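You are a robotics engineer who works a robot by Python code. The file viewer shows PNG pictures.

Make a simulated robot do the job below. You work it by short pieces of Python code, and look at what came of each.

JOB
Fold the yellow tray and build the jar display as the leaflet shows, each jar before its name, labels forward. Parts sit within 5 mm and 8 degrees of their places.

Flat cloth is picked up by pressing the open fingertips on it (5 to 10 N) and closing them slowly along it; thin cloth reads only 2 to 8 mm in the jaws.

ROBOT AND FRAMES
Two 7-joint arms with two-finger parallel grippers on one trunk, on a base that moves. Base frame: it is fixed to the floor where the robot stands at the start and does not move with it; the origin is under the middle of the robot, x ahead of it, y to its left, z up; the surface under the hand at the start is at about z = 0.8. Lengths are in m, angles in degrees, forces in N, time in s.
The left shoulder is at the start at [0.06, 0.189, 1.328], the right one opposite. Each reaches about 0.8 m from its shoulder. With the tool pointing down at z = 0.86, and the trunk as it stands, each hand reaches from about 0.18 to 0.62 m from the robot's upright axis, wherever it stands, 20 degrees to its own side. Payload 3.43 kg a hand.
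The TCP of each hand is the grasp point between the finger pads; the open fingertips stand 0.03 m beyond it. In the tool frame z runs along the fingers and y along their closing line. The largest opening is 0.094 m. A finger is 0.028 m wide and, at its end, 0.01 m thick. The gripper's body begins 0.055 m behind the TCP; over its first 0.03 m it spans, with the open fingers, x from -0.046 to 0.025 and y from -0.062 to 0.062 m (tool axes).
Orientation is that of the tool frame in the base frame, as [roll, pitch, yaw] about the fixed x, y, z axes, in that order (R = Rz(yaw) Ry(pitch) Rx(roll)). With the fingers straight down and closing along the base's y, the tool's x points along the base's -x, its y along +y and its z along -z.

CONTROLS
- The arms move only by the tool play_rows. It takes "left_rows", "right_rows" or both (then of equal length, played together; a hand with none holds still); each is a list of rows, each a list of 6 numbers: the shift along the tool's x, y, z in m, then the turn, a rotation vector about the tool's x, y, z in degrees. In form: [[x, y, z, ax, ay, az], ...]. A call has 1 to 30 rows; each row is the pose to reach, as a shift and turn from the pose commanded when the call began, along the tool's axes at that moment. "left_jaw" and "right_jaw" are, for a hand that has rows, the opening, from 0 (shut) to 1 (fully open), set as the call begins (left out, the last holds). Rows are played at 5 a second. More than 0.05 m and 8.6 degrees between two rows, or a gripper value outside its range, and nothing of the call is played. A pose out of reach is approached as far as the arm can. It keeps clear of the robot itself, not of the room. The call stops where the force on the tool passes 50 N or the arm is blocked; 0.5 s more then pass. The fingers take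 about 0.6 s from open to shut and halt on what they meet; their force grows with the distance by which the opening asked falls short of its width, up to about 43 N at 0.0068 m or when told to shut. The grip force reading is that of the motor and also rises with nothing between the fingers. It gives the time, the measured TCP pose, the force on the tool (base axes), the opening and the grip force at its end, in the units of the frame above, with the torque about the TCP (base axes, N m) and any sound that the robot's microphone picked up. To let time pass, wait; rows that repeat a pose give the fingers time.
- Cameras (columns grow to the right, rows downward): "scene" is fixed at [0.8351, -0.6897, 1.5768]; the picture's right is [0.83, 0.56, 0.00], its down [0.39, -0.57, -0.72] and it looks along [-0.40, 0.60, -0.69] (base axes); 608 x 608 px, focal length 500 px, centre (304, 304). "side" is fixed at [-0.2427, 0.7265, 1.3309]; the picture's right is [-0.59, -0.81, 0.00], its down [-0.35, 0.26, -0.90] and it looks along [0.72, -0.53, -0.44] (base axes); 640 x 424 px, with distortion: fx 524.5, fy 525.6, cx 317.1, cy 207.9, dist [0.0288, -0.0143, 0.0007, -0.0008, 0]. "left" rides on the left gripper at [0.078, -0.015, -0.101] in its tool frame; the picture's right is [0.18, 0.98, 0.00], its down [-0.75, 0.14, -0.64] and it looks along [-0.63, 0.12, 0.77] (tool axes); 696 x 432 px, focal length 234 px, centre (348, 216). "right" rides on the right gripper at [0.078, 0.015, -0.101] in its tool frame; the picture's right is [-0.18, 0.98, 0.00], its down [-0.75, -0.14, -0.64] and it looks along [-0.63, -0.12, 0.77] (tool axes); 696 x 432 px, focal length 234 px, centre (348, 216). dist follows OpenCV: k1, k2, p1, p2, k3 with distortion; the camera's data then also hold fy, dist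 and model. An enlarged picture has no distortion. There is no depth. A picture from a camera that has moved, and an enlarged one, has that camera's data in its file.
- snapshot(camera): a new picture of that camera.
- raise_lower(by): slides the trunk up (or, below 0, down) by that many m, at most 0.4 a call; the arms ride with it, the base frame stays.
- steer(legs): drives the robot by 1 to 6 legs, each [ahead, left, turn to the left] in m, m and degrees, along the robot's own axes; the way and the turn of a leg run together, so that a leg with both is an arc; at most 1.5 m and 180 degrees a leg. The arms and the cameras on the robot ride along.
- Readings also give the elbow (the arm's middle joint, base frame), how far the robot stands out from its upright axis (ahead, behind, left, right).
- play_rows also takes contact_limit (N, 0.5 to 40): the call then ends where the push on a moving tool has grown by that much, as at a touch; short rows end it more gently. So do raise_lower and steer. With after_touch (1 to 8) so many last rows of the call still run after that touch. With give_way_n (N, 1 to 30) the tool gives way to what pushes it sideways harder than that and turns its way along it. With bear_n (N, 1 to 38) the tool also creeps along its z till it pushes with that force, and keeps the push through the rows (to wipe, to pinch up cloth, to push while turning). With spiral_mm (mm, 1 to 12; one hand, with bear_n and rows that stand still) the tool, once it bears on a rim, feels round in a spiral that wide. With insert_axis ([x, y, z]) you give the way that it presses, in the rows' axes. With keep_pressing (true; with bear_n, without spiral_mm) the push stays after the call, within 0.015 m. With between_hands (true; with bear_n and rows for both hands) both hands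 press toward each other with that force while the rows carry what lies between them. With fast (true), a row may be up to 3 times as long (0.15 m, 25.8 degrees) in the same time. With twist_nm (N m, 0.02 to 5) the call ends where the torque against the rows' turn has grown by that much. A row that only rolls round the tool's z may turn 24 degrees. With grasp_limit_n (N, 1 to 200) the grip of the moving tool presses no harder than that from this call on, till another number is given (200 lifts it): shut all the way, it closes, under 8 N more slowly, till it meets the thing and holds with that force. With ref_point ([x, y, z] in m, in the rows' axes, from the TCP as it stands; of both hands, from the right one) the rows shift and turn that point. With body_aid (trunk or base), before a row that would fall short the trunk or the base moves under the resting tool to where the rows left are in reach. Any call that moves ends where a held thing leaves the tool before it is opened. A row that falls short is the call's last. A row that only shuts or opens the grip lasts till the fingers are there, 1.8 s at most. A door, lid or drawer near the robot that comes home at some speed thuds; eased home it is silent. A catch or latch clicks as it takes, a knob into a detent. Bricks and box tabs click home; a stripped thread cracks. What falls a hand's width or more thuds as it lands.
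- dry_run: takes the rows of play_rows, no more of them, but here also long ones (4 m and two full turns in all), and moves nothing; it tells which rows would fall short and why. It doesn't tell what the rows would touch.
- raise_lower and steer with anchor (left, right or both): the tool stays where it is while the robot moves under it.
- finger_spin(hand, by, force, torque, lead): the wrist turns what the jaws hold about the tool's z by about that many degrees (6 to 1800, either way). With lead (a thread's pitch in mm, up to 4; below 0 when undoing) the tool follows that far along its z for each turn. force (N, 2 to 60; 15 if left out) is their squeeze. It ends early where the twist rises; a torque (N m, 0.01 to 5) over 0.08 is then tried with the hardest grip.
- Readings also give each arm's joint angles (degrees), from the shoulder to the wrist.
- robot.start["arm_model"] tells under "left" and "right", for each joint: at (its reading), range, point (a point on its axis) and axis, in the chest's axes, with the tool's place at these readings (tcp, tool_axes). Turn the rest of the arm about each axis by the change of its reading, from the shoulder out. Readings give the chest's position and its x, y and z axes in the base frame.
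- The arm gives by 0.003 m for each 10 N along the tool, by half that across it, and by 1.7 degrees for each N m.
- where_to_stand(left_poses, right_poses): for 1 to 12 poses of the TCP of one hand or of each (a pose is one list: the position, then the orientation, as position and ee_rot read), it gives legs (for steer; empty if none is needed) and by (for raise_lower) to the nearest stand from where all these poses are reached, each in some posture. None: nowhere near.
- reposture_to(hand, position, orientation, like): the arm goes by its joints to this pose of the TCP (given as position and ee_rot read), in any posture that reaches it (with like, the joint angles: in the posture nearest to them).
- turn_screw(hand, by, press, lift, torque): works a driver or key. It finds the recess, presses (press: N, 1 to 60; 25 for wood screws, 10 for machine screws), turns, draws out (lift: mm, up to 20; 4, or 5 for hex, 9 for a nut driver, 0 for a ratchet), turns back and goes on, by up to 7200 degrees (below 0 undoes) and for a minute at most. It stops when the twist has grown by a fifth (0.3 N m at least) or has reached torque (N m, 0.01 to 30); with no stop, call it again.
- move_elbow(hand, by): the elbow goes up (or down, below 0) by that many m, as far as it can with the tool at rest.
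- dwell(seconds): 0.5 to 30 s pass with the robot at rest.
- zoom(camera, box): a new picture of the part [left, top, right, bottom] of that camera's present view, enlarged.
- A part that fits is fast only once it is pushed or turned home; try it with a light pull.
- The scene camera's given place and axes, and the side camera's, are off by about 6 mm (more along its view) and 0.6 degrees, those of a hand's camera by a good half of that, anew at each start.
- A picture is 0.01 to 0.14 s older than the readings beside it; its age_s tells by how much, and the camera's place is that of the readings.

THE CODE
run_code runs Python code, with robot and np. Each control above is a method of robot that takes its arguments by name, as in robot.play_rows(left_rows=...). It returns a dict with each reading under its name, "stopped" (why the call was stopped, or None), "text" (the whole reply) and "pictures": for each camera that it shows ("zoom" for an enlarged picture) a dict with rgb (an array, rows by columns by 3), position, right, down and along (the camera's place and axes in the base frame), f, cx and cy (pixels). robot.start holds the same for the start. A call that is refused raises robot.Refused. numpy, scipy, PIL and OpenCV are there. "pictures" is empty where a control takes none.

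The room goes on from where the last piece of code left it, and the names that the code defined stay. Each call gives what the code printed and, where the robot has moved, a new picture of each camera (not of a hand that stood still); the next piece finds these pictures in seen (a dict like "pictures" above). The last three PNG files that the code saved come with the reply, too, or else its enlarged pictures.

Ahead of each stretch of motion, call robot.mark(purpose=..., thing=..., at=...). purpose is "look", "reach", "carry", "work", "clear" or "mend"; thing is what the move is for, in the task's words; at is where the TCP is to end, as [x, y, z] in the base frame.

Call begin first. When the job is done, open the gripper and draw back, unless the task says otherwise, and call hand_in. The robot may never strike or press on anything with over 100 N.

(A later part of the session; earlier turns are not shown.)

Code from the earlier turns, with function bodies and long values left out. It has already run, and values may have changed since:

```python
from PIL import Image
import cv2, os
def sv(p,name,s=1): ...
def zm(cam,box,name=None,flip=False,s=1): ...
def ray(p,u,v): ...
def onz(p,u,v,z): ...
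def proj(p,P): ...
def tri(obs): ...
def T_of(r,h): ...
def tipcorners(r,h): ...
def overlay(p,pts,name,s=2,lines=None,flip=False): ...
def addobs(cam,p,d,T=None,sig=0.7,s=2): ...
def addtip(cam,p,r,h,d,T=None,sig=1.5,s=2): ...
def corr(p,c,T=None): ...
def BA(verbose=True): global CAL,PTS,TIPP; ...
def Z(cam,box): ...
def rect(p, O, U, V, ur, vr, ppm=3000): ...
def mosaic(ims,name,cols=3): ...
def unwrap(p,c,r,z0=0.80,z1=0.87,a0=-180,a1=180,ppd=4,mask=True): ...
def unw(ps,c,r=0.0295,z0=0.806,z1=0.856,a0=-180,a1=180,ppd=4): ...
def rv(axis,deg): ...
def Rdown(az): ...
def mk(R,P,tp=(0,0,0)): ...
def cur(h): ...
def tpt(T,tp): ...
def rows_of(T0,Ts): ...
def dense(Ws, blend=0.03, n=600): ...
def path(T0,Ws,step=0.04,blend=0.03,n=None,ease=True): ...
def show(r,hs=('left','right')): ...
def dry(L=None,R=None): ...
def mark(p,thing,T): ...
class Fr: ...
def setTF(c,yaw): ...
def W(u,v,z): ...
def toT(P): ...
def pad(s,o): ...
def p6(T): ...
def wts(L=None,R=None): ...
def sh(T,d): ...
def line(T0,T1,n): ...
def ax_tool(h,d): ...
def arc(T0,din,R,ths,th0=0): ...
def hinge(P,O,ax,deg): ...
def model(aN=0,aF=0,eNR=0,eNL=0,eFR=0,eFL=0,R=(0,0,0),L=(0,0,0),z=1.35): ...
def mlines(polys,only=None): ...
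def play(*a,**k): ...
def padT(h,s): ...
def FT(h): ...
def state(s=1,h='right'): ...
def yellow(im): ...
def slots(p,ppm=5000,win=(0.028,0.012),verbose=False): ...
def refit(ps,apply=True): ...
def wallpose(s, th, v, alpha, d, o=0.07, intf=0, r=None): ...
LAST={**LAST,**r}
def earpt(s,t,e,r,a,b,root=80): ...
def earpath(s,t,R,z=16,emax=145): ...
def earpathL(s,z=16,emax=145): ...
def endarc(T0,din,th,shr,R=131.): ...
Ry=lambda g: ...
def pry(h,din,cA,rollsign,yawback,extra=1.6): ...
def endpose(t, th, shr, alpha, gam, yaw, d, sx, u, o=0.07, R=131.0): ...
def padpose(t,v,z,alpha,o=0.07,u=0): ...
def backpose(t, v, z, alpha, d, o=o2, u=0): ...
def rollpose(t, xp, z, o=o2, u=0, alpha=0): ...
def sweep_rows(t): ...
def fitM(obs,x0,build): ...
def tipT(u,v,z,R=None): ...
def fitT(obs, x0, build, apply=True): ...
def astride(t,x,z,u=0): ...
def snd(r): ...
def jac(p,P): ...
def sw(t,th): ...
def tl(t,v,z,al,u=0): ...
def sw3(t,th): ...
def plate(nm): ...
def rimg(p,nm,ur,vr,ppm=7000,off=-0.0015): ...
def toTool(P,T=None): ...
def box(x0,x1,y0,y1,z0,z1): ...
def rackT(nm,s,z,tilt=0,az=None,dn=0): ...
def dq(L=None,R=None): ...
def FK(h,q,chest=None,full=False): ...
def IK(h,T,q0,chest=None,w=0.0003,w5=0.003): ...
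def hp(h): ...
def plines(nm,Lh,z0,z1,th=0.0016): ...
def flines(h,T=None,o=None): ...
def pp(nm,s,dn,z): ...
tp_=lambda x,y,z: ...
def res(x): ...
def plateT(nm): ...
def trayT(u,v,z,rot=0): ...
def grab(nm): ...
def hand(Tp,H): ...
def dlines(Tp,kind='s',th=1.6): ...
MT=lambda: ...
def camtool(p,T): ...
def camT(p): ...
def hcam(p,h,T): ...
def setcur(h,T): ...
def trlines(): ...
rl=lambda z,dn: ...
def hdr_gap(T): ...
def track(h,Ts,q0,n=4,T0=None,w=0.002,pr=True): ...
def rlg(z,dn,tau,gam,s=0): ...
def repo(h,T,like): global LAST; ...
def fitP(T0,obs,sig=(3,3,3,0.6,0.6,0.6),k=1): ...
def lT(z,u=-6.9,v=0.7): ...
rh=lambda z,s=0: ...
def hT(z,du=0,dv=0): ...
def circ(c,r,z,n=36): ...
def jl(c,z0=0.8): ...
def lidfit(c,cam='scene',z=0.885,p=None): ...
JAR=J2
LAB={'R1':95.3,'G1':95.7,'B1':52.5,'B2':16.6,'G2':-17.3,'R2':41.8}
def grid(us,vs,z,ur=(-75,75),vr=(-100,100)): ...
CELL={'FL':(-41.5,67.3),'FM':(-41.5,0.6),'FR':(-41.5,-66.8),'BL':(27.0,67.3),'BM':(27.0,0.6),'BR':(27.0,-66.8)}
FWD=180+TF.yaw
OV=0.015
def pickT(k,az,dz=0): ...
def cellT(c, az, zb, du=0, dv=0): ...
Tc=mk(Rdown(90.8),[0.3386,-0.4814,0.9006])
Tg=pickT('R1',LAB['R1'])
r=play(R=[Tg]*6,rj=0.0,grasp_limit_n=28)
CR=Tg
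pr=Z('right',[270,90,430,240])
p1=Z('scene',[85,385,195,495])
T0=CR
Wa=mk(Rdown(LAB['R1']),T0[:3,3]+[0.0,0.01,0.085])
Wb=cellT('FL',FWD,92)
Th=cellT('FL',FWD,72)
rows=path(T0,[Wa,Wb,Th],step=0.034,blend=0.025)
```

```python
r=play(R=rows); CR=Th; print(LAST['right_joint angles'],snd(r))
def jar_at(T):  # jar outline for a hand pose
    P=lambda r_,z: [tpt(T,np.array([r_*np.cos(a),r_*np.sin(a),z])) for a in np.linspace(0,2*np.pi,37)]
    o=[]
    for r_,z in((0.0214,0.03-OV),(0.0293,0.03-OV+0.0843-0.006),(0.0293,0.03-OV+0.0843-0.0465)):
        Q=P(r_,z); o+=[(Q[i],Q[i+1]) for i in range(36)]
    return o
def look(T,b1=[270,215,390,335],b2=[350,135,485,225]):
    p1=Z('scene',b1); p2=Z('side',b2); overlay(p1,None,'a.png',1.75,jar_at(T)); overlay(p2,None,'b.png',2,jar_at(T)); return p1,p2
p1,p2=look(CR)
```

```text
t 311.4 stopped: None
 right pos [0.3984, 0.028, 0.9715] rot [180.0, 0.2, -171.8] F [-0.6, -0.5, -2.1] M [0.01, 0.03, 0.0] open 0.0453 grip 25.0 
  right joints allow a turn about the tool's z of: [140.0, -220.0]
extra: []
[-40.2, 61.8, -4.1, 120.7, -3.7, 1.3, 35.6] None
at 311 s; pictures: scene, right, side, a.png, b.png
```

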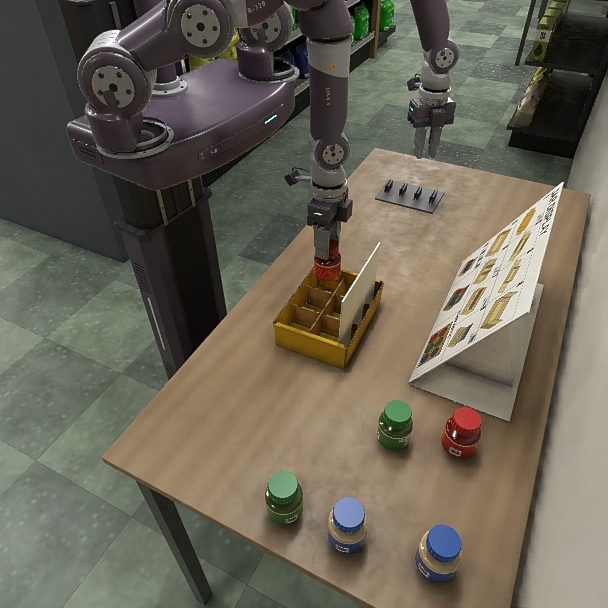

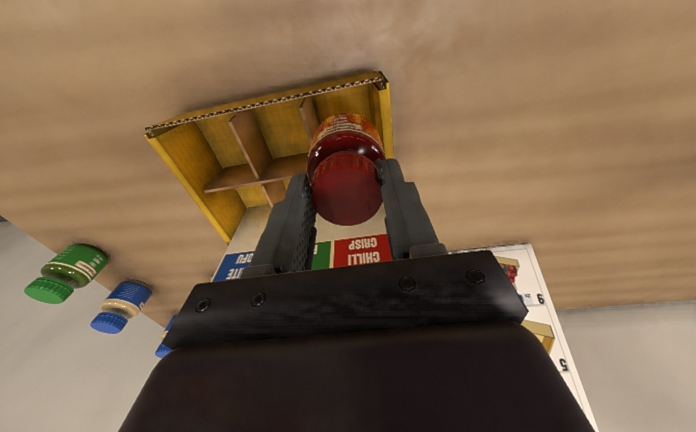

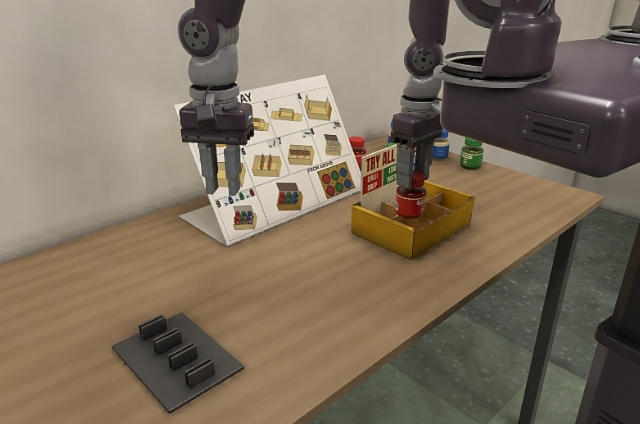

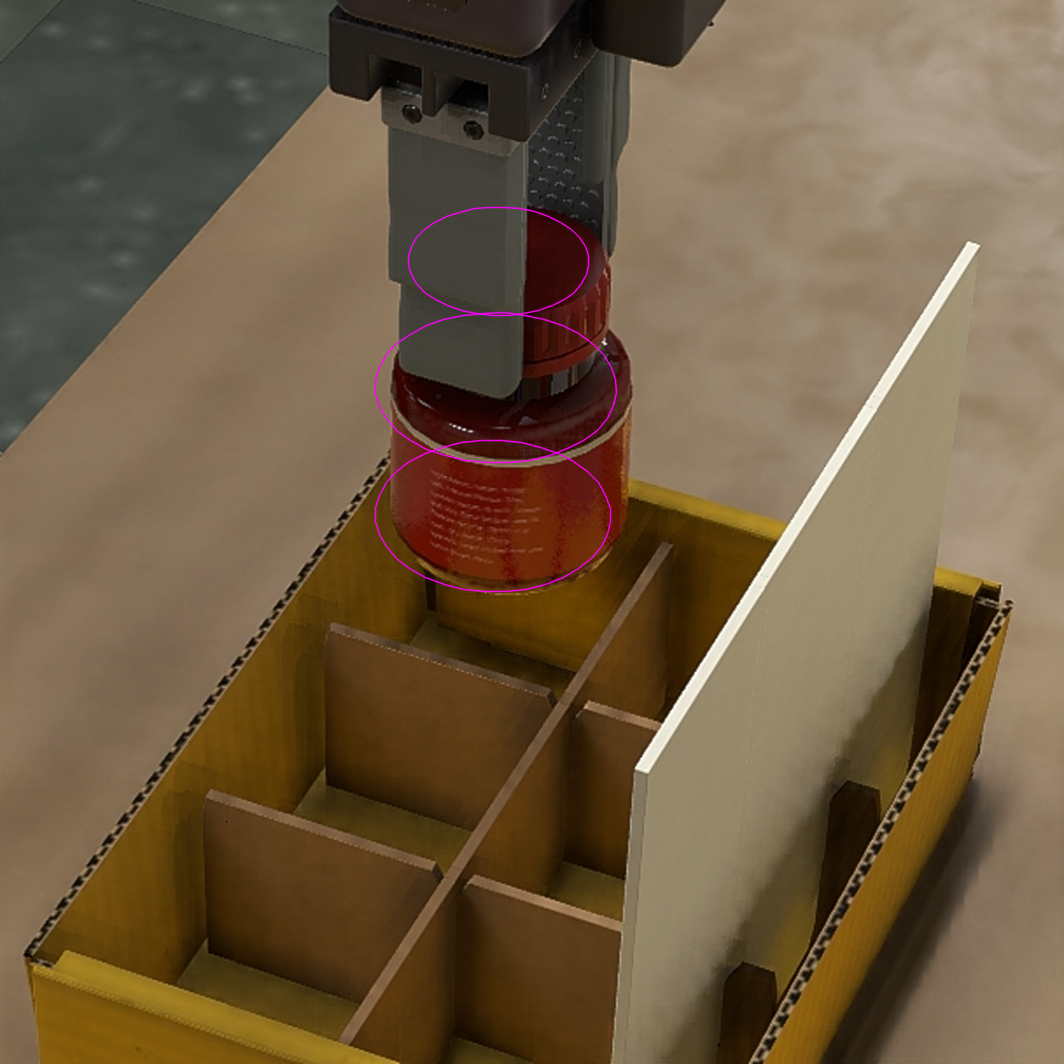

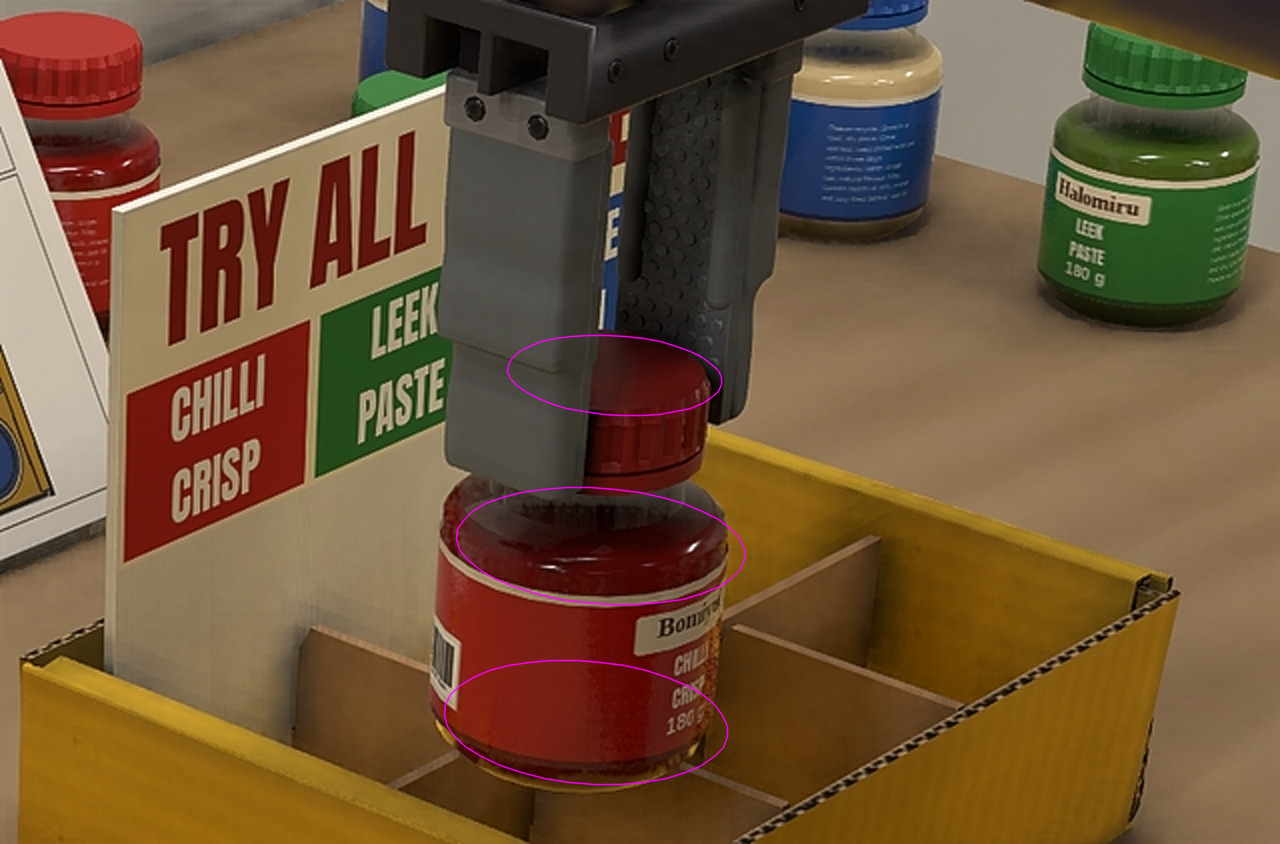

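```python
from scipy.ndimage import map_coordinates
from scipy.optimize import minimize
def stripefit(ps,c0,r_=0.0295,span=68,rng=6,fixz=False):
    # c0: centre of the white stripe ring
    S=[]
    for p in ps:
        w=p['rgb'].astype(np.float32).min(2); w=cv2.GaussianBlur(w,(0,0),1.0)-cv2.GaussianBlur(w,(0,0),5)
        d=np.array(p['position'])-c0; a0=np.arctan2(d[1],d[0]); a=a0+np.radians(np.linspace(-span,span,70))
        S.append((p,np.clip(w,-5,20),np.c_[r_*np.cos(a),r_*np.sin(a),0*a]))
    def sc(x):
        t=0
        for p,w,Q in S:
            uv=proj(p,c0+np.array(x)/1000+Q); t+=map_coordinates(w,[uv[:,1]-0.5,uv[:,0]-0.5],order=1).mean()
        return -t
    g=np.arange(-rng,rng+0.1,1.0)
    best=min(((sc([x,y,z]),x,y,z) for x in g for y in g for z in ([0] if fixz else np.arange(-4,4.1,1))))
    s=minimize((lambda x:sc([x[0],x[1],0])) if fixz else sc,best[1:],method='Nelder-Mead',options=dict(initial_simplex=np.array(best[1:])+np.r_[np.zeros((1,3)),np.eye(3)*0.5]))
    x=s.x.copy()
    if fixz: x[2]=0
    return c0+x/1000,-s.fun
def ring_of(T): return tpt(T,np.array([0,0,0.03-OV+0.0843-0.0464]))
def meas(T,name=True):
    c0=ring_of(T); ps=[]
    for cam,h in(('scene',(35,35)),('side',(45,30))):
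        u,v=proj(hp(cam),np.array([c0]))[0]; ps.append(Z(cam,[int(u-h[0]),int(v-h[1]),int(u+h[0]),int(v+h[1])]))
    c,s=stripefit(ps,c0); d=toT(c)-toT(c0); print('ring',toT(c),'offset u,v,z',np.round(d,1),'score',round(s,1))
    ims=[]
    for p,n in zip(ps,('a.png','b.png')): overlay(p,None,n,1.3,circ(c,0.0295,c[2])+circ(c,0.0295,c[2]-0.040))
    return d,c,ps
d,c,ps=meas(CR)
print(toT(cur('right')[:3,3])-toT(CR[:3,3]))
im=unw(ps,c,r=0.0294,z0=c[2]-0.0404,z1=c[2]+0.0096,a0=0,a1=360); Image.fromarray(cv2.resize(im,(1440,240))).save('c.png')
```

```text
ring [-37.9  68.7 118.8] offset u,v,z [3.6 1.4 0.4] score 40.0
[2.3 0.  0.2]
at 311 s; pictures: a.png, b.png, c.png
```

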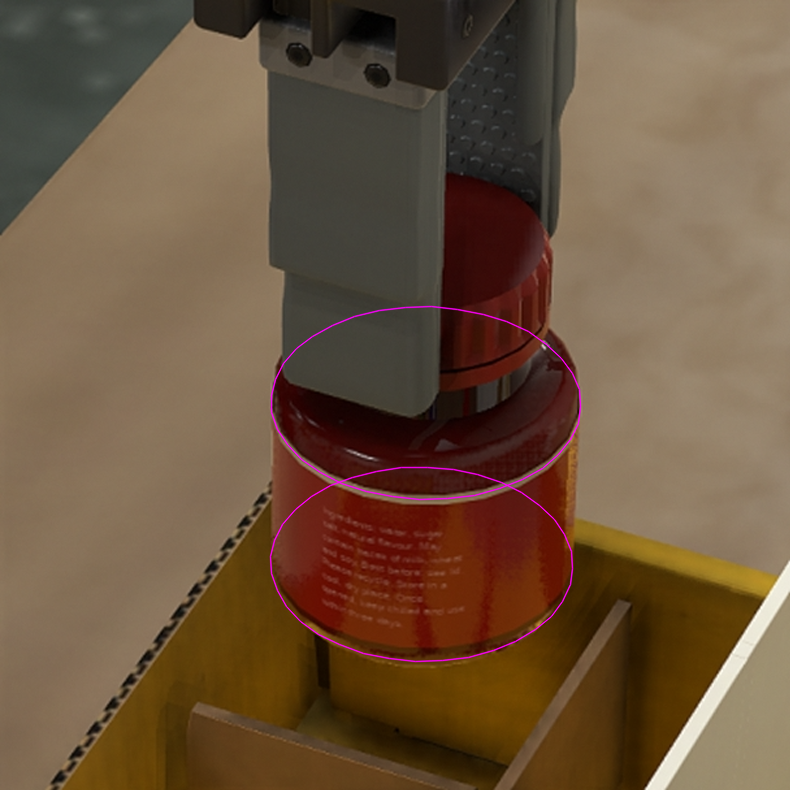

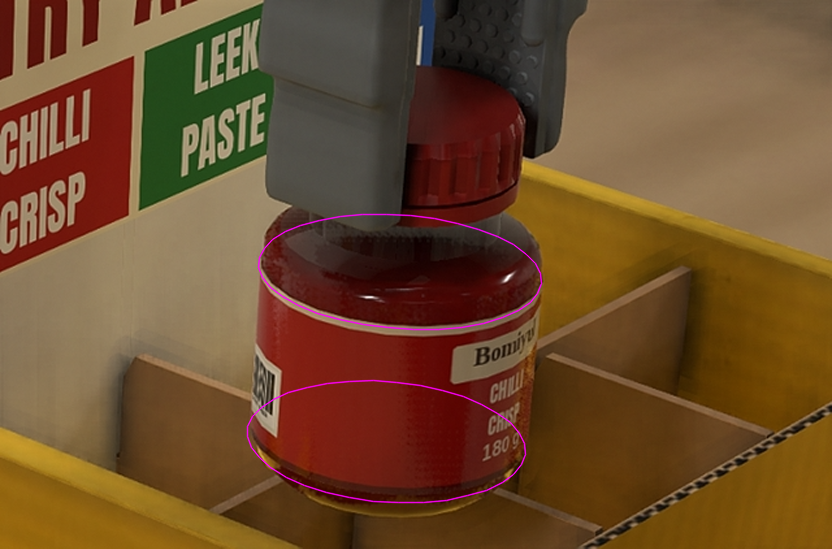

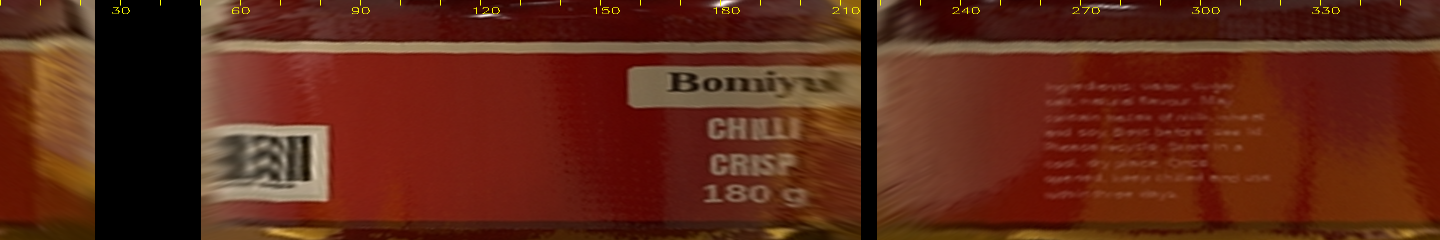

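```python
setcur('right',CR); du,dv=-3.4,-1.3
zs=[70,66,61,55,45,35,25,15,9,5,2,0]
r=play(R=[cellT('FL',FWD,z,du,dv) for z in zs],contact_limit=5); print(snd(r))
print(toT(cur('right')[:3,3])-toT(cellT('FL',FWD,2.7)[:3,3]))
p1,p2=look(cellT('FL',FWD,2.7),[270,235,390,355],[350,150,485,240])
```

```text
t 315.2 stopped: stopped in row 12 (right hand): the force on the tool changed by as much as was asked; the commanded pose now lies on the row's line, as far along as the tool got
 right pos [0.3945, 0.0264, 0.9023] rot [-179.9, 0.2, -171.8] F [-1.0, -0.5, -0.4] M [0.01, 0.02, -0.01] open 0.0453 grip 25.0 
  right joints allow a turn about the tool's z of: [300.0, -200.0] | stopped in row 12 (right hand): the force on the tool changed by as much as was asked; the commanded pose now lies on the row's line, as far along as the tool got
extra: ["stopped in row 12 (right hand): the force on the tool changed by as much as was asked; the commanded pose now lies on the row's line, as far along as the tool got"]
None
[-1.8 -1.   0.3]
at 315 s; pictures: scene, right, side, a.png, b.png
```

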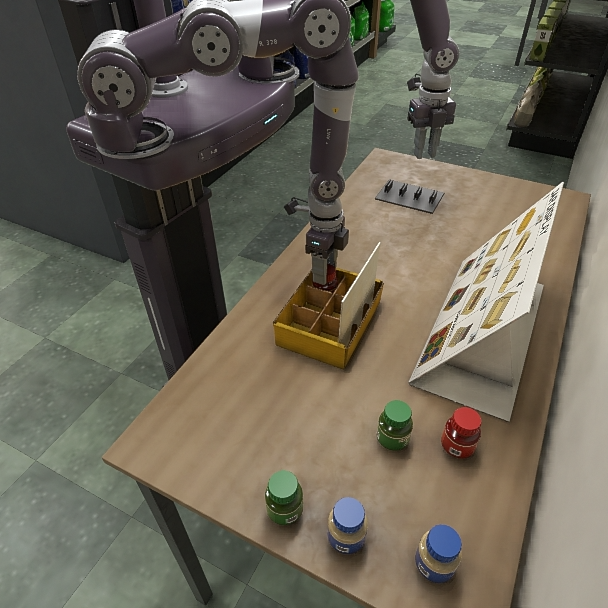

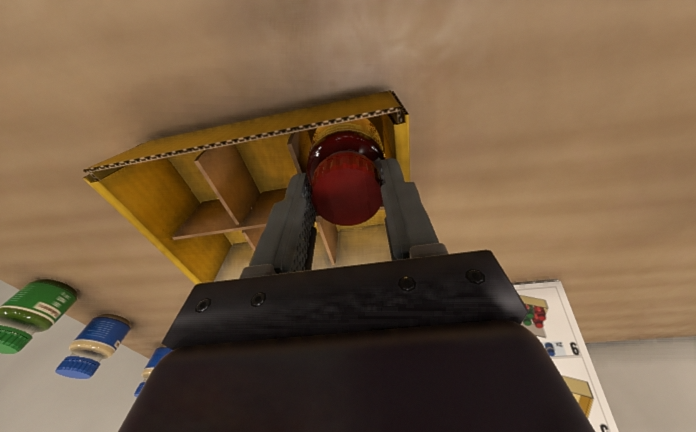

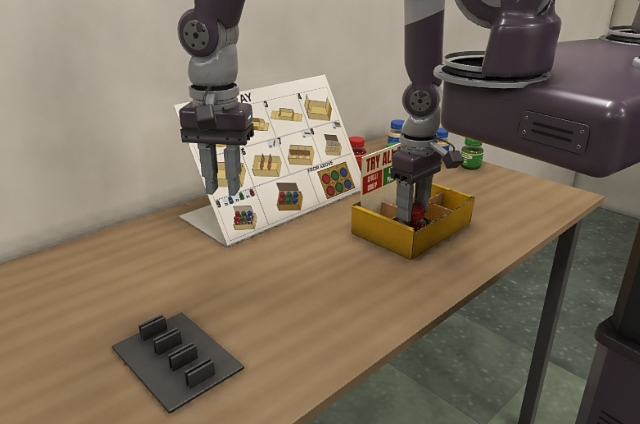

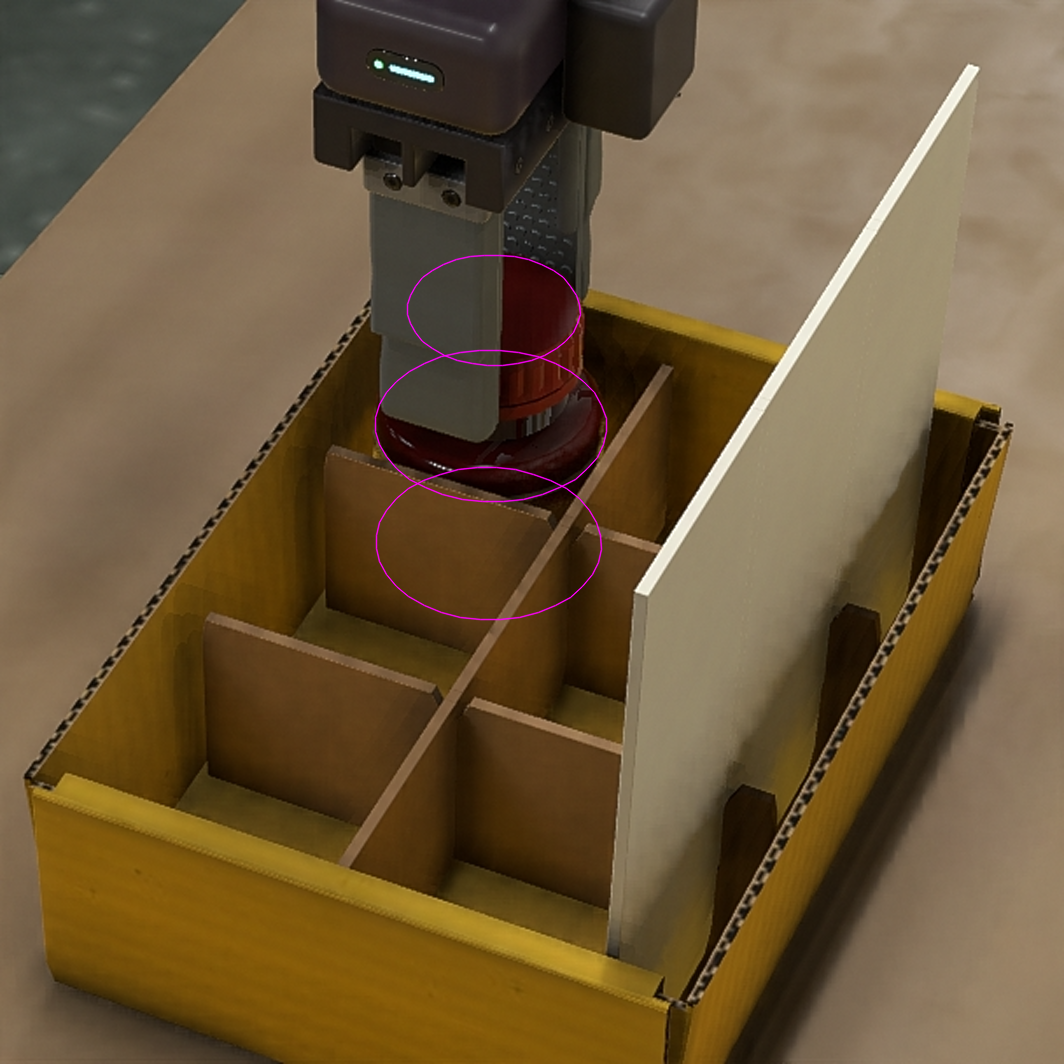

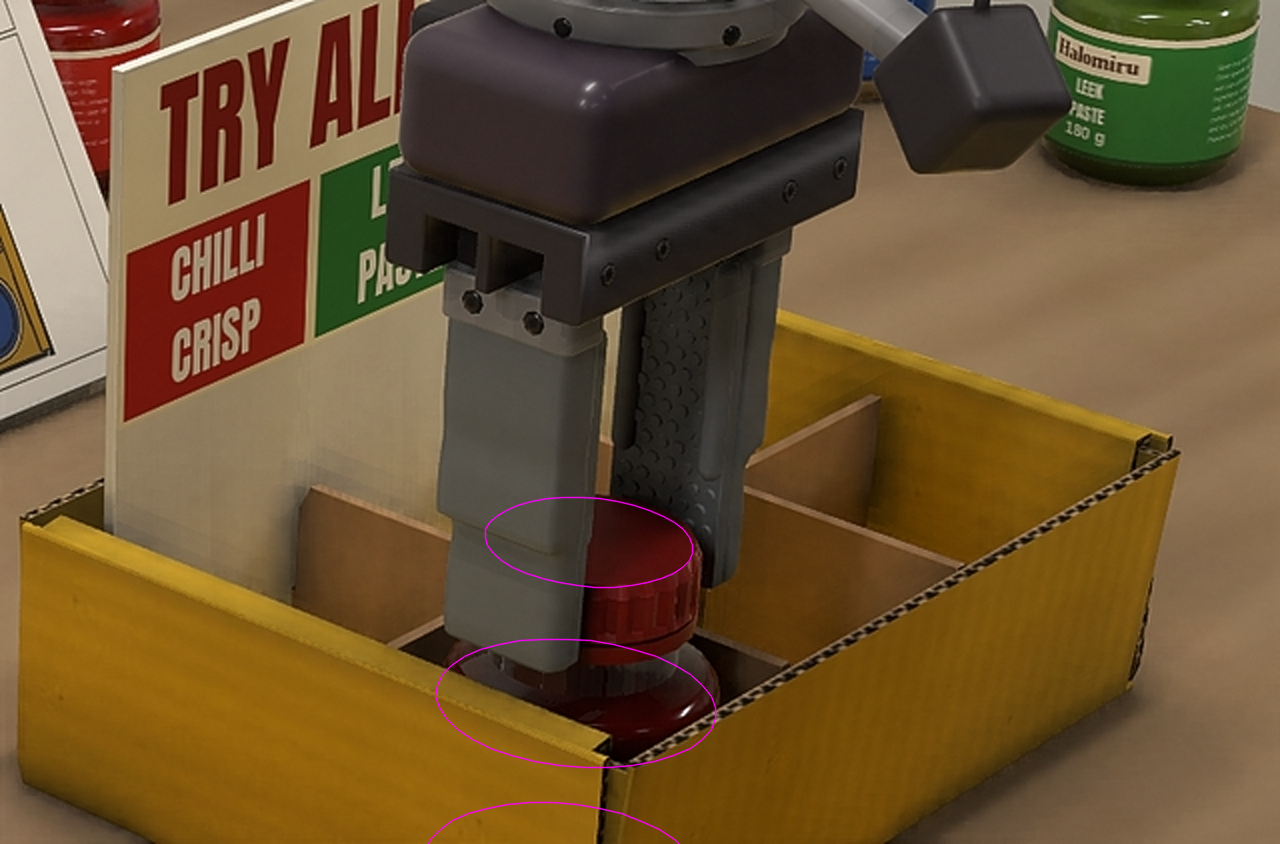

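```python
T0=cellT('FL',FWD,2.8,-3.4+1.7,-1.3+0.2); setcur('right',T0)
mark('clear','red jar (chilli crisp)',mk(T0[:3,:3],T0[:3,3]+[0,0,0.06]))
r=play(R=[T0],rj=0.062); setcur('right',T0)
azg=LAB['G1']+180; Tg=pickT('G1',azg)
Ws=[mk(T0[:3,:3],T0[:3,3]+[0,0,0.07]),mk(Rdown(222),[0.44,-0.16,0.975]),pickT('G1',azg,0.055),Tg]
rows=path(T0,Ws,step=0.036,blend=0.025); print(len(rows),dq(R=rows))
print(np.round([list(t[:3,3])+[np.degrees(np.arctan2(t[1,0],t[0,0]))] for t in rows],3))
```

```text
t 315.8 stopped: None
 right pos [0.3946, 0.0269, 0.9025] rot [-179.9, 0.1, -171.8] F [1.1, -0.9, -0.5] M [-0.06, 0.0, -0.03] open 0.0623 grip 0.1 
  right joints allow a turn about the tool's z of: [300.0, -200.0]
20 every row is in reach
[[   0.395    0.026    0.916 -171.748]
 [   0.395    0.026    0.944 -171.748]
 [   0.397    0.017    0.969 -170.576]
 [   0.404   -0.013    0.973 -164.612]
 [   0.412   -0.046    0.973 -158.593]
 [   0.42    -0.08     0.974 -152.574]
 [   0.428   -0.113    0.974 -146.556]
 [   0.437   -0.146    0.975 -140.537]
 [   0.451   -0.177    0.974 -134.543]
 [   0.469   -0.206    0.971 -128.62 ]
 [   0.488   -0.236    0.969 -122.643]
 [   0.507   -0.265    0.967 -116.666]
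 [   0.525   -0.294    0.964 -110.69 ]
 [   0.544   -0.324    0.962 -104.713]
 [   0.562   -0.353    0.96   -98.736]
 [   0.581   -0.382    0.958  -92.814]
 [   0.599   -0.411    0.954  -86.837]
 [   0.607   -0.424    0.934  -84.3  ]
 [   0.607   -0.424    0.91   -84.3  ]
 [   0.607   -0.424    0.899  -84.3  ]]
at 316 s; pictures: scene, right, side
```

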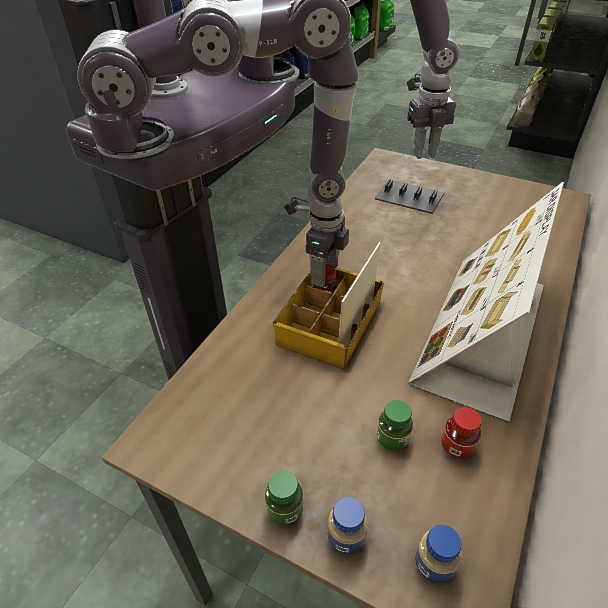

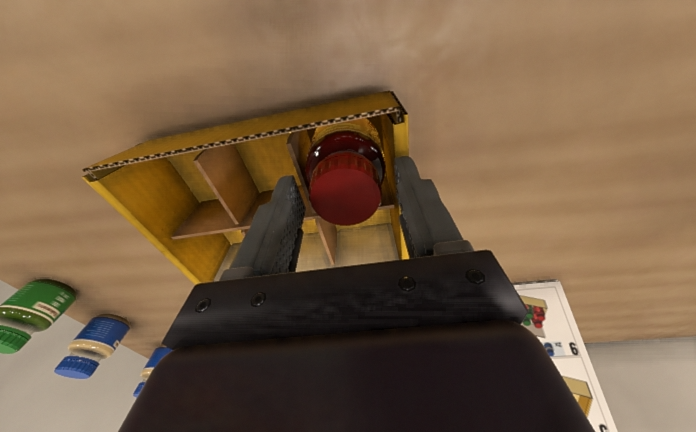

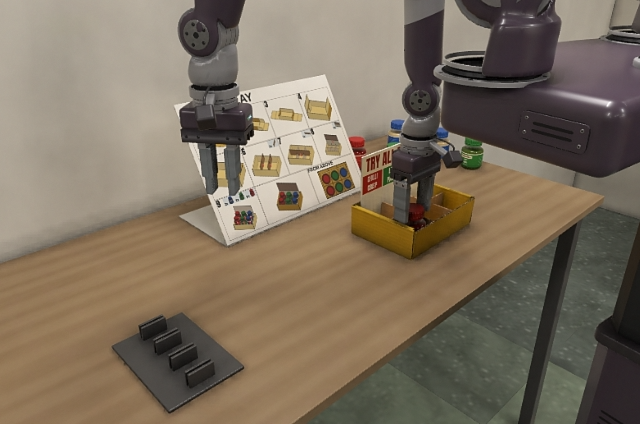

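```python
rows=rows[:17]+[pickT('G1',azg,d) for d in (0.04,0.024,0.010,0.003,0.0)]
mark('reach','green jar (leek paste)',Tg)
r=play(R=rows,rj=0.072); CR=Tg; print(LAST['right_joint angles'],snd(r), (cur('right')[:3,3]-CR[:3,3]).round(4))
def lookpick(k):
    u,v=proj(hp('scene'),np.array([JAR[k]]))[0]
    b=[int(u-50),int(v-45),int(u+50),int(v+55)]
    if b[3]>608: b[1]-=b[3]-608; b[3]=608
    p1=Z('scene',b); overlay(p1,None,'a.png',1.3,jl(JAR[k]))
    pr=Z('right',[250,90,450,250]); overlay(pr,None,'b.png',1.3,jar_at(cur('right'))); return p1,pr
p1,pr=lookpick('G1')
x,q,e=lidfit(W(*CELL['FL'],87),z=0.887); print('R1 at',toT(np.array([x[0],x[1],0.887])),x[2],e)
```

```text
t 321.2 stopped: None
 right pos [0.6081, -0.4246, 0.9022] rot [-179.9, 0.1, -84.5] F [0.3, 0.3, 0.3] M [0.02, -0.03, 0.06] open 0.0726 grip 0.0 
  right joints allow a turn about the tool's z of: [290.0, -50.0]
extra: []
[26.7, 93.6, -11.2, 57.5, 0.1, 39.9, -122.5] None [ 0.0006 -0.0002  0.0029]
R1 at [-41.9  67.4  87. ] 0.02124989724318411 0.06883772393685011
at 321 s; pictures: scene, right, side, a.png, b.png
```

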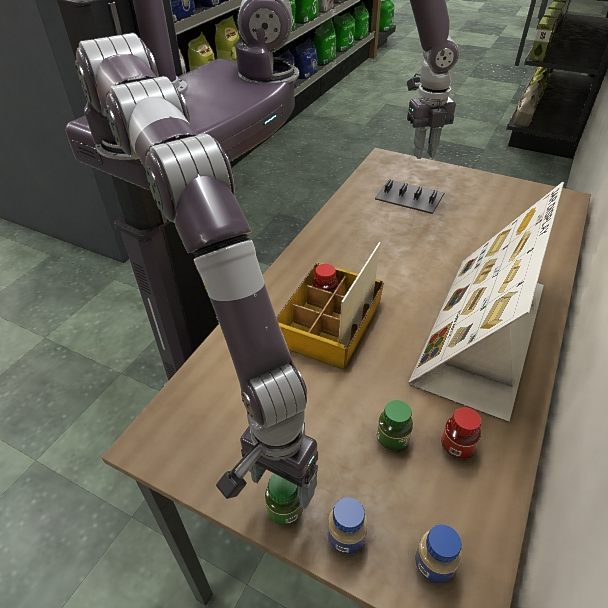

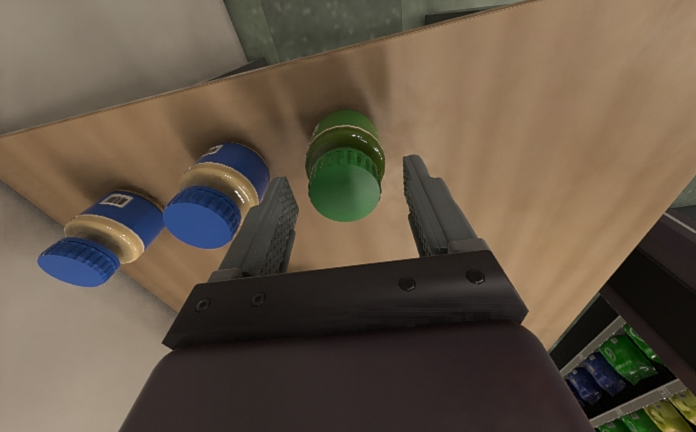

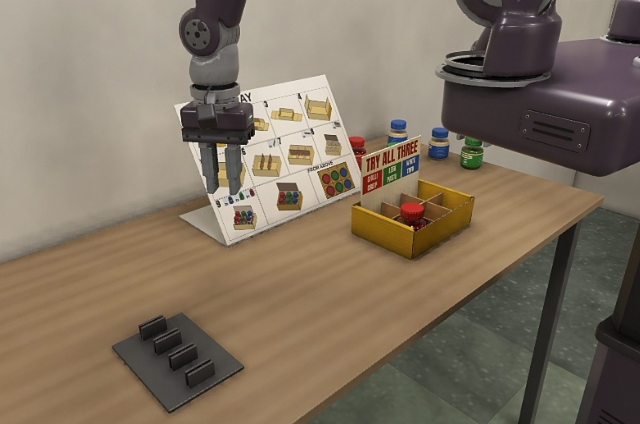

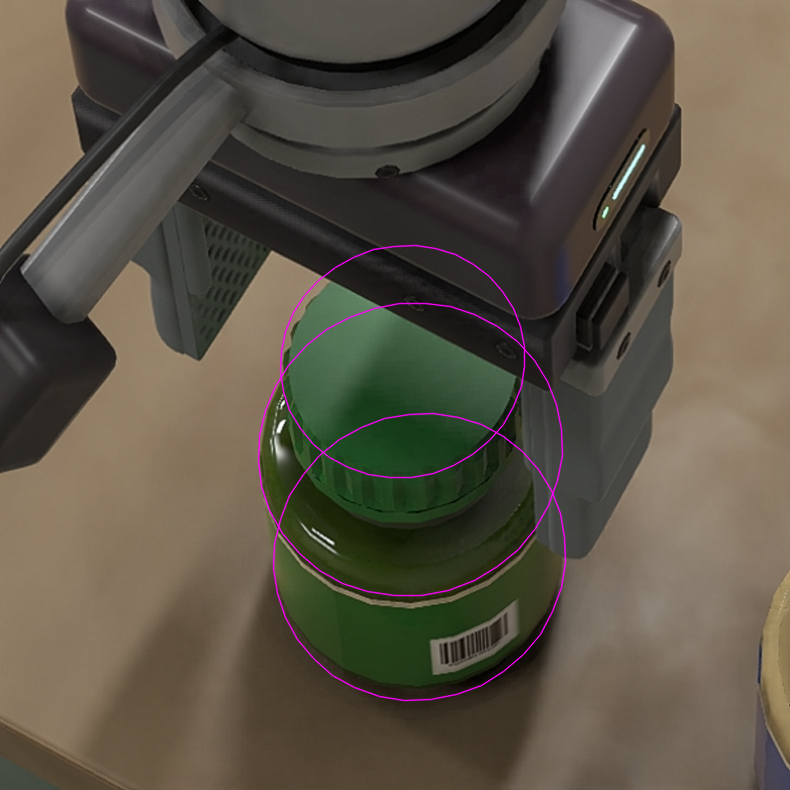

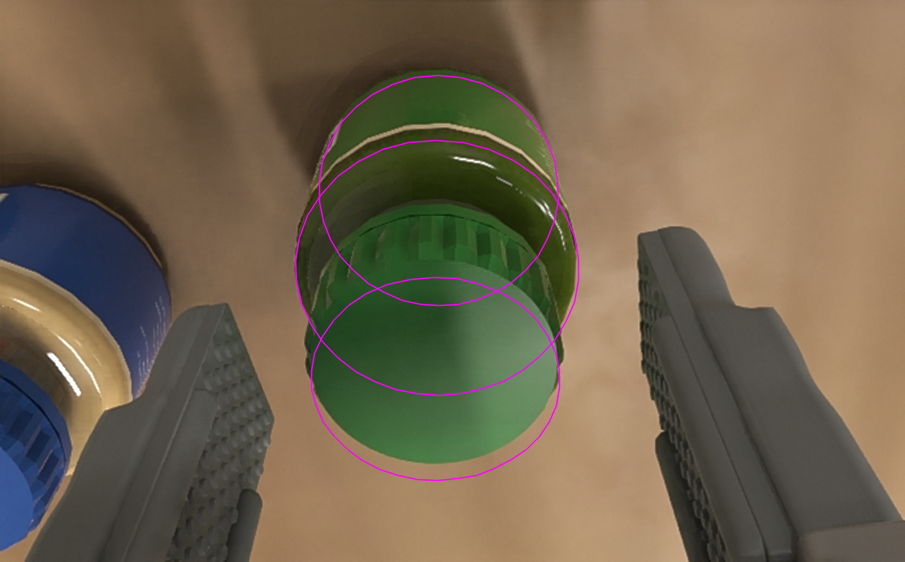

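```python
Tc=CR.copy(); Tc[:3,3]+=[0.0004,0,0.0022]; setcur('right',Tc)
r=play(R=[CR]*6,rj=0.0); print(snd(r),(cur('right')[:3,3]-CR[:3,3]).round(4))
p1,pr=lookpick('G1')
setcur('right',CR); T0=CR; AZB=FWD+180
Ws=[pickT('G1',azg,0.088),mk(Rdown(AZB-22),W(-5,-135,92+99.3)),cellT('BM',AZB,92,-14,0),cellT('BM',AZB,66,-2,0)]
rows=path(T0,Ws,step=0.034,blend=0.025); print(len(rows),dq(R=rows))
print(np.round([list(toT(t[:3,3]))+[np.degrees(np.arctan2(t[1,0],t[0,0]))] for t in rows],0))
```

```text
t 322.9 stopped: None
 right pos [0.6074, -0.4223, 0.9007] rot [179.9, -0.1, -84.5] F [-1.5, -0.4, 0.3] M [-0.02, -0.01, -0.01] open 0.0452 grip 25.3 
  right joints allow a turn about the tool's z of: [290.0, -50.0]
extra: []
None [-0.0001  0.0021  0.0014]
22 every row is in reach
[[ 103. -410.  113.  -84.]
 [ 103. -410.  139.  -84.]
 [ 103. -410.  171.  -84.]
 [  98. -398.  187.  -81.]
 [  90. -377.  188.  -76.]
 [  81. -355.  188.  -70.]
 [  72. -333.  188.  -64.]
 [  64. -310.  189.  -59.]
 [  55. -289.  189.  -53.]
 [  46. -267.  189.  -47.]
 [  38. -244.  190.  -42.]
 [  29. -222.  190.  -36.]
 [  21. -200.  190.  -30.]
 [  12. -178.  191.  -25.]
 [   3. -156.  191.  -19.]
 [  -3. -132.  191.  -14.]
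 [  -0. -101.  191.   -8.]
 [   4.  -69.  191.   -3.]
 [   8.  -36.  191.    2.]
 [  13.   -5.  190.    8.]
 [  21.    1.  174.    8.]
 [  25.    1.  165.    8.]]
at 323 s; pictures: scene, right, side, a.png, b.png
```

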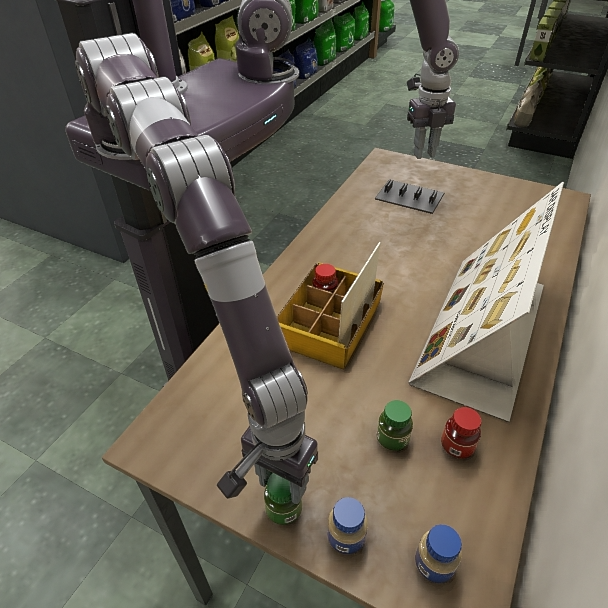

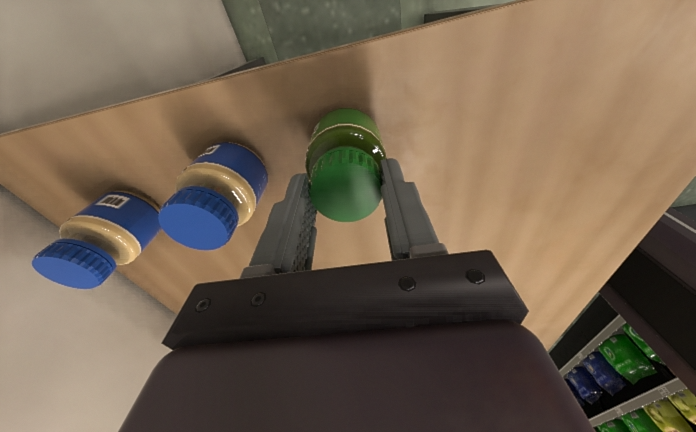

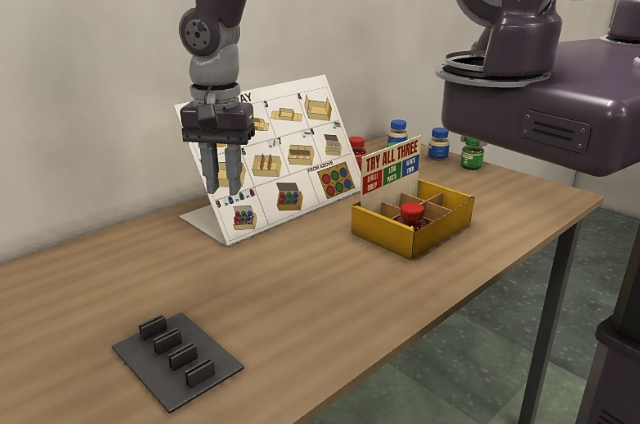

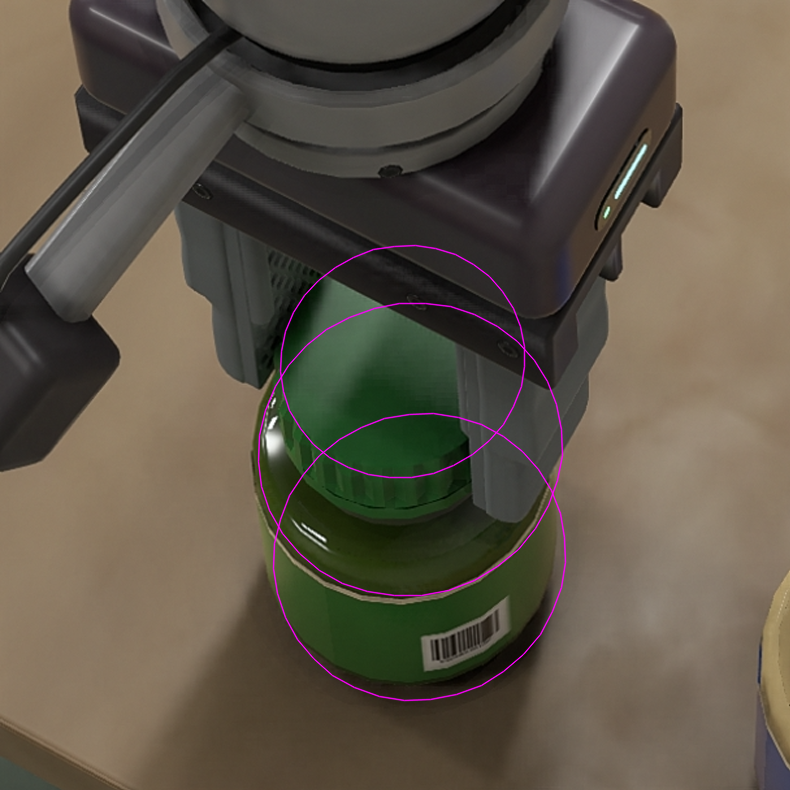

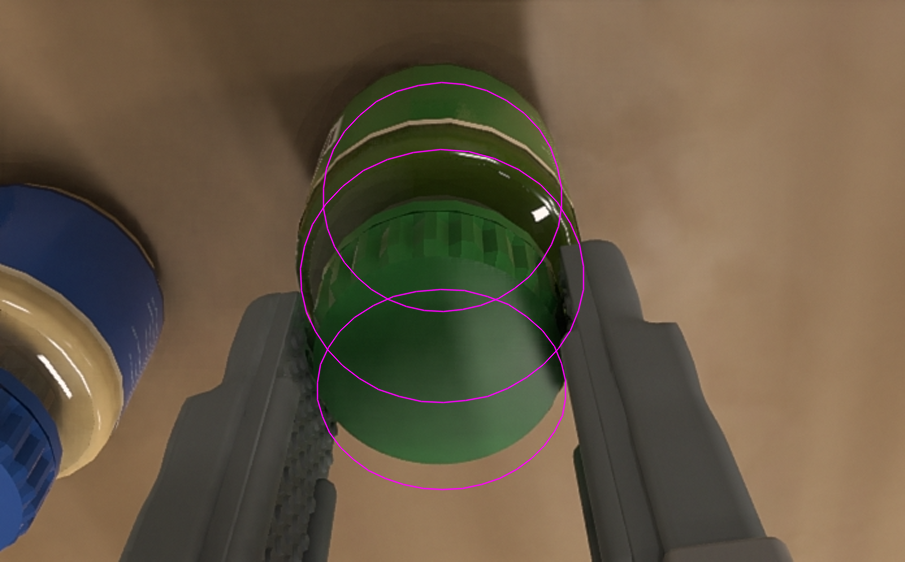

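```python
Th=cellT('BM',AZB,66,-4,0)
Ws=[pickT('G1',azg,0.088),mk(Rdown(AZB-22),W(-5,-135,92+99.3)),cellT('BM',AZB,92,-14,0),Th]
rows=path(T0,Ws,step=0.033,blend=0.025); print(len(rows),dq(R=rows))
mark('carry','green jar (leek paste)',cellT('BM',AZB,2.7))
r=play(R=rows); CR=Th; print(LAST['right_joint angles'],snd(r))
d,c,ps=meas(CR); print('hand',toT(cur('right')[:3,3])-toT(CR[:3,3]))
def showlab(ps,c):
    im=unw(ps,c,r=0.0294,z0=c[2]-0.0404,z1=c[2]+0.0096,a0=0,a1=360); Image.fromarray(cv2.resize(im,(1440,240))).save('c.png')
showlab(ps,c)
```

```text
23 every row is in reach
t 328.4 stopped: None
 right pos [0.4687, -0.0273, 0.9645] rot [180.0, -0.2, 7.8] F [0.6, -0.3, -1.8] M [0.01, 0.04, 0.0] open 0.0452 grip 24.7 
  right joints allow a turn about the tool's z of: [330.0, -10.0]
extra: []
[-26.1, 58.2, 7.2, 107.4, -0.7, 7.0, -161.2] None
ring [ 22.9   2.3 111.8] offset u,v,z [-0.1  1.7 -0.6] score 31.8
hand [-0.5  1.9 -0.8]
at 328 s; pictures: scene, right, side, a.png, b.png, c.png
```

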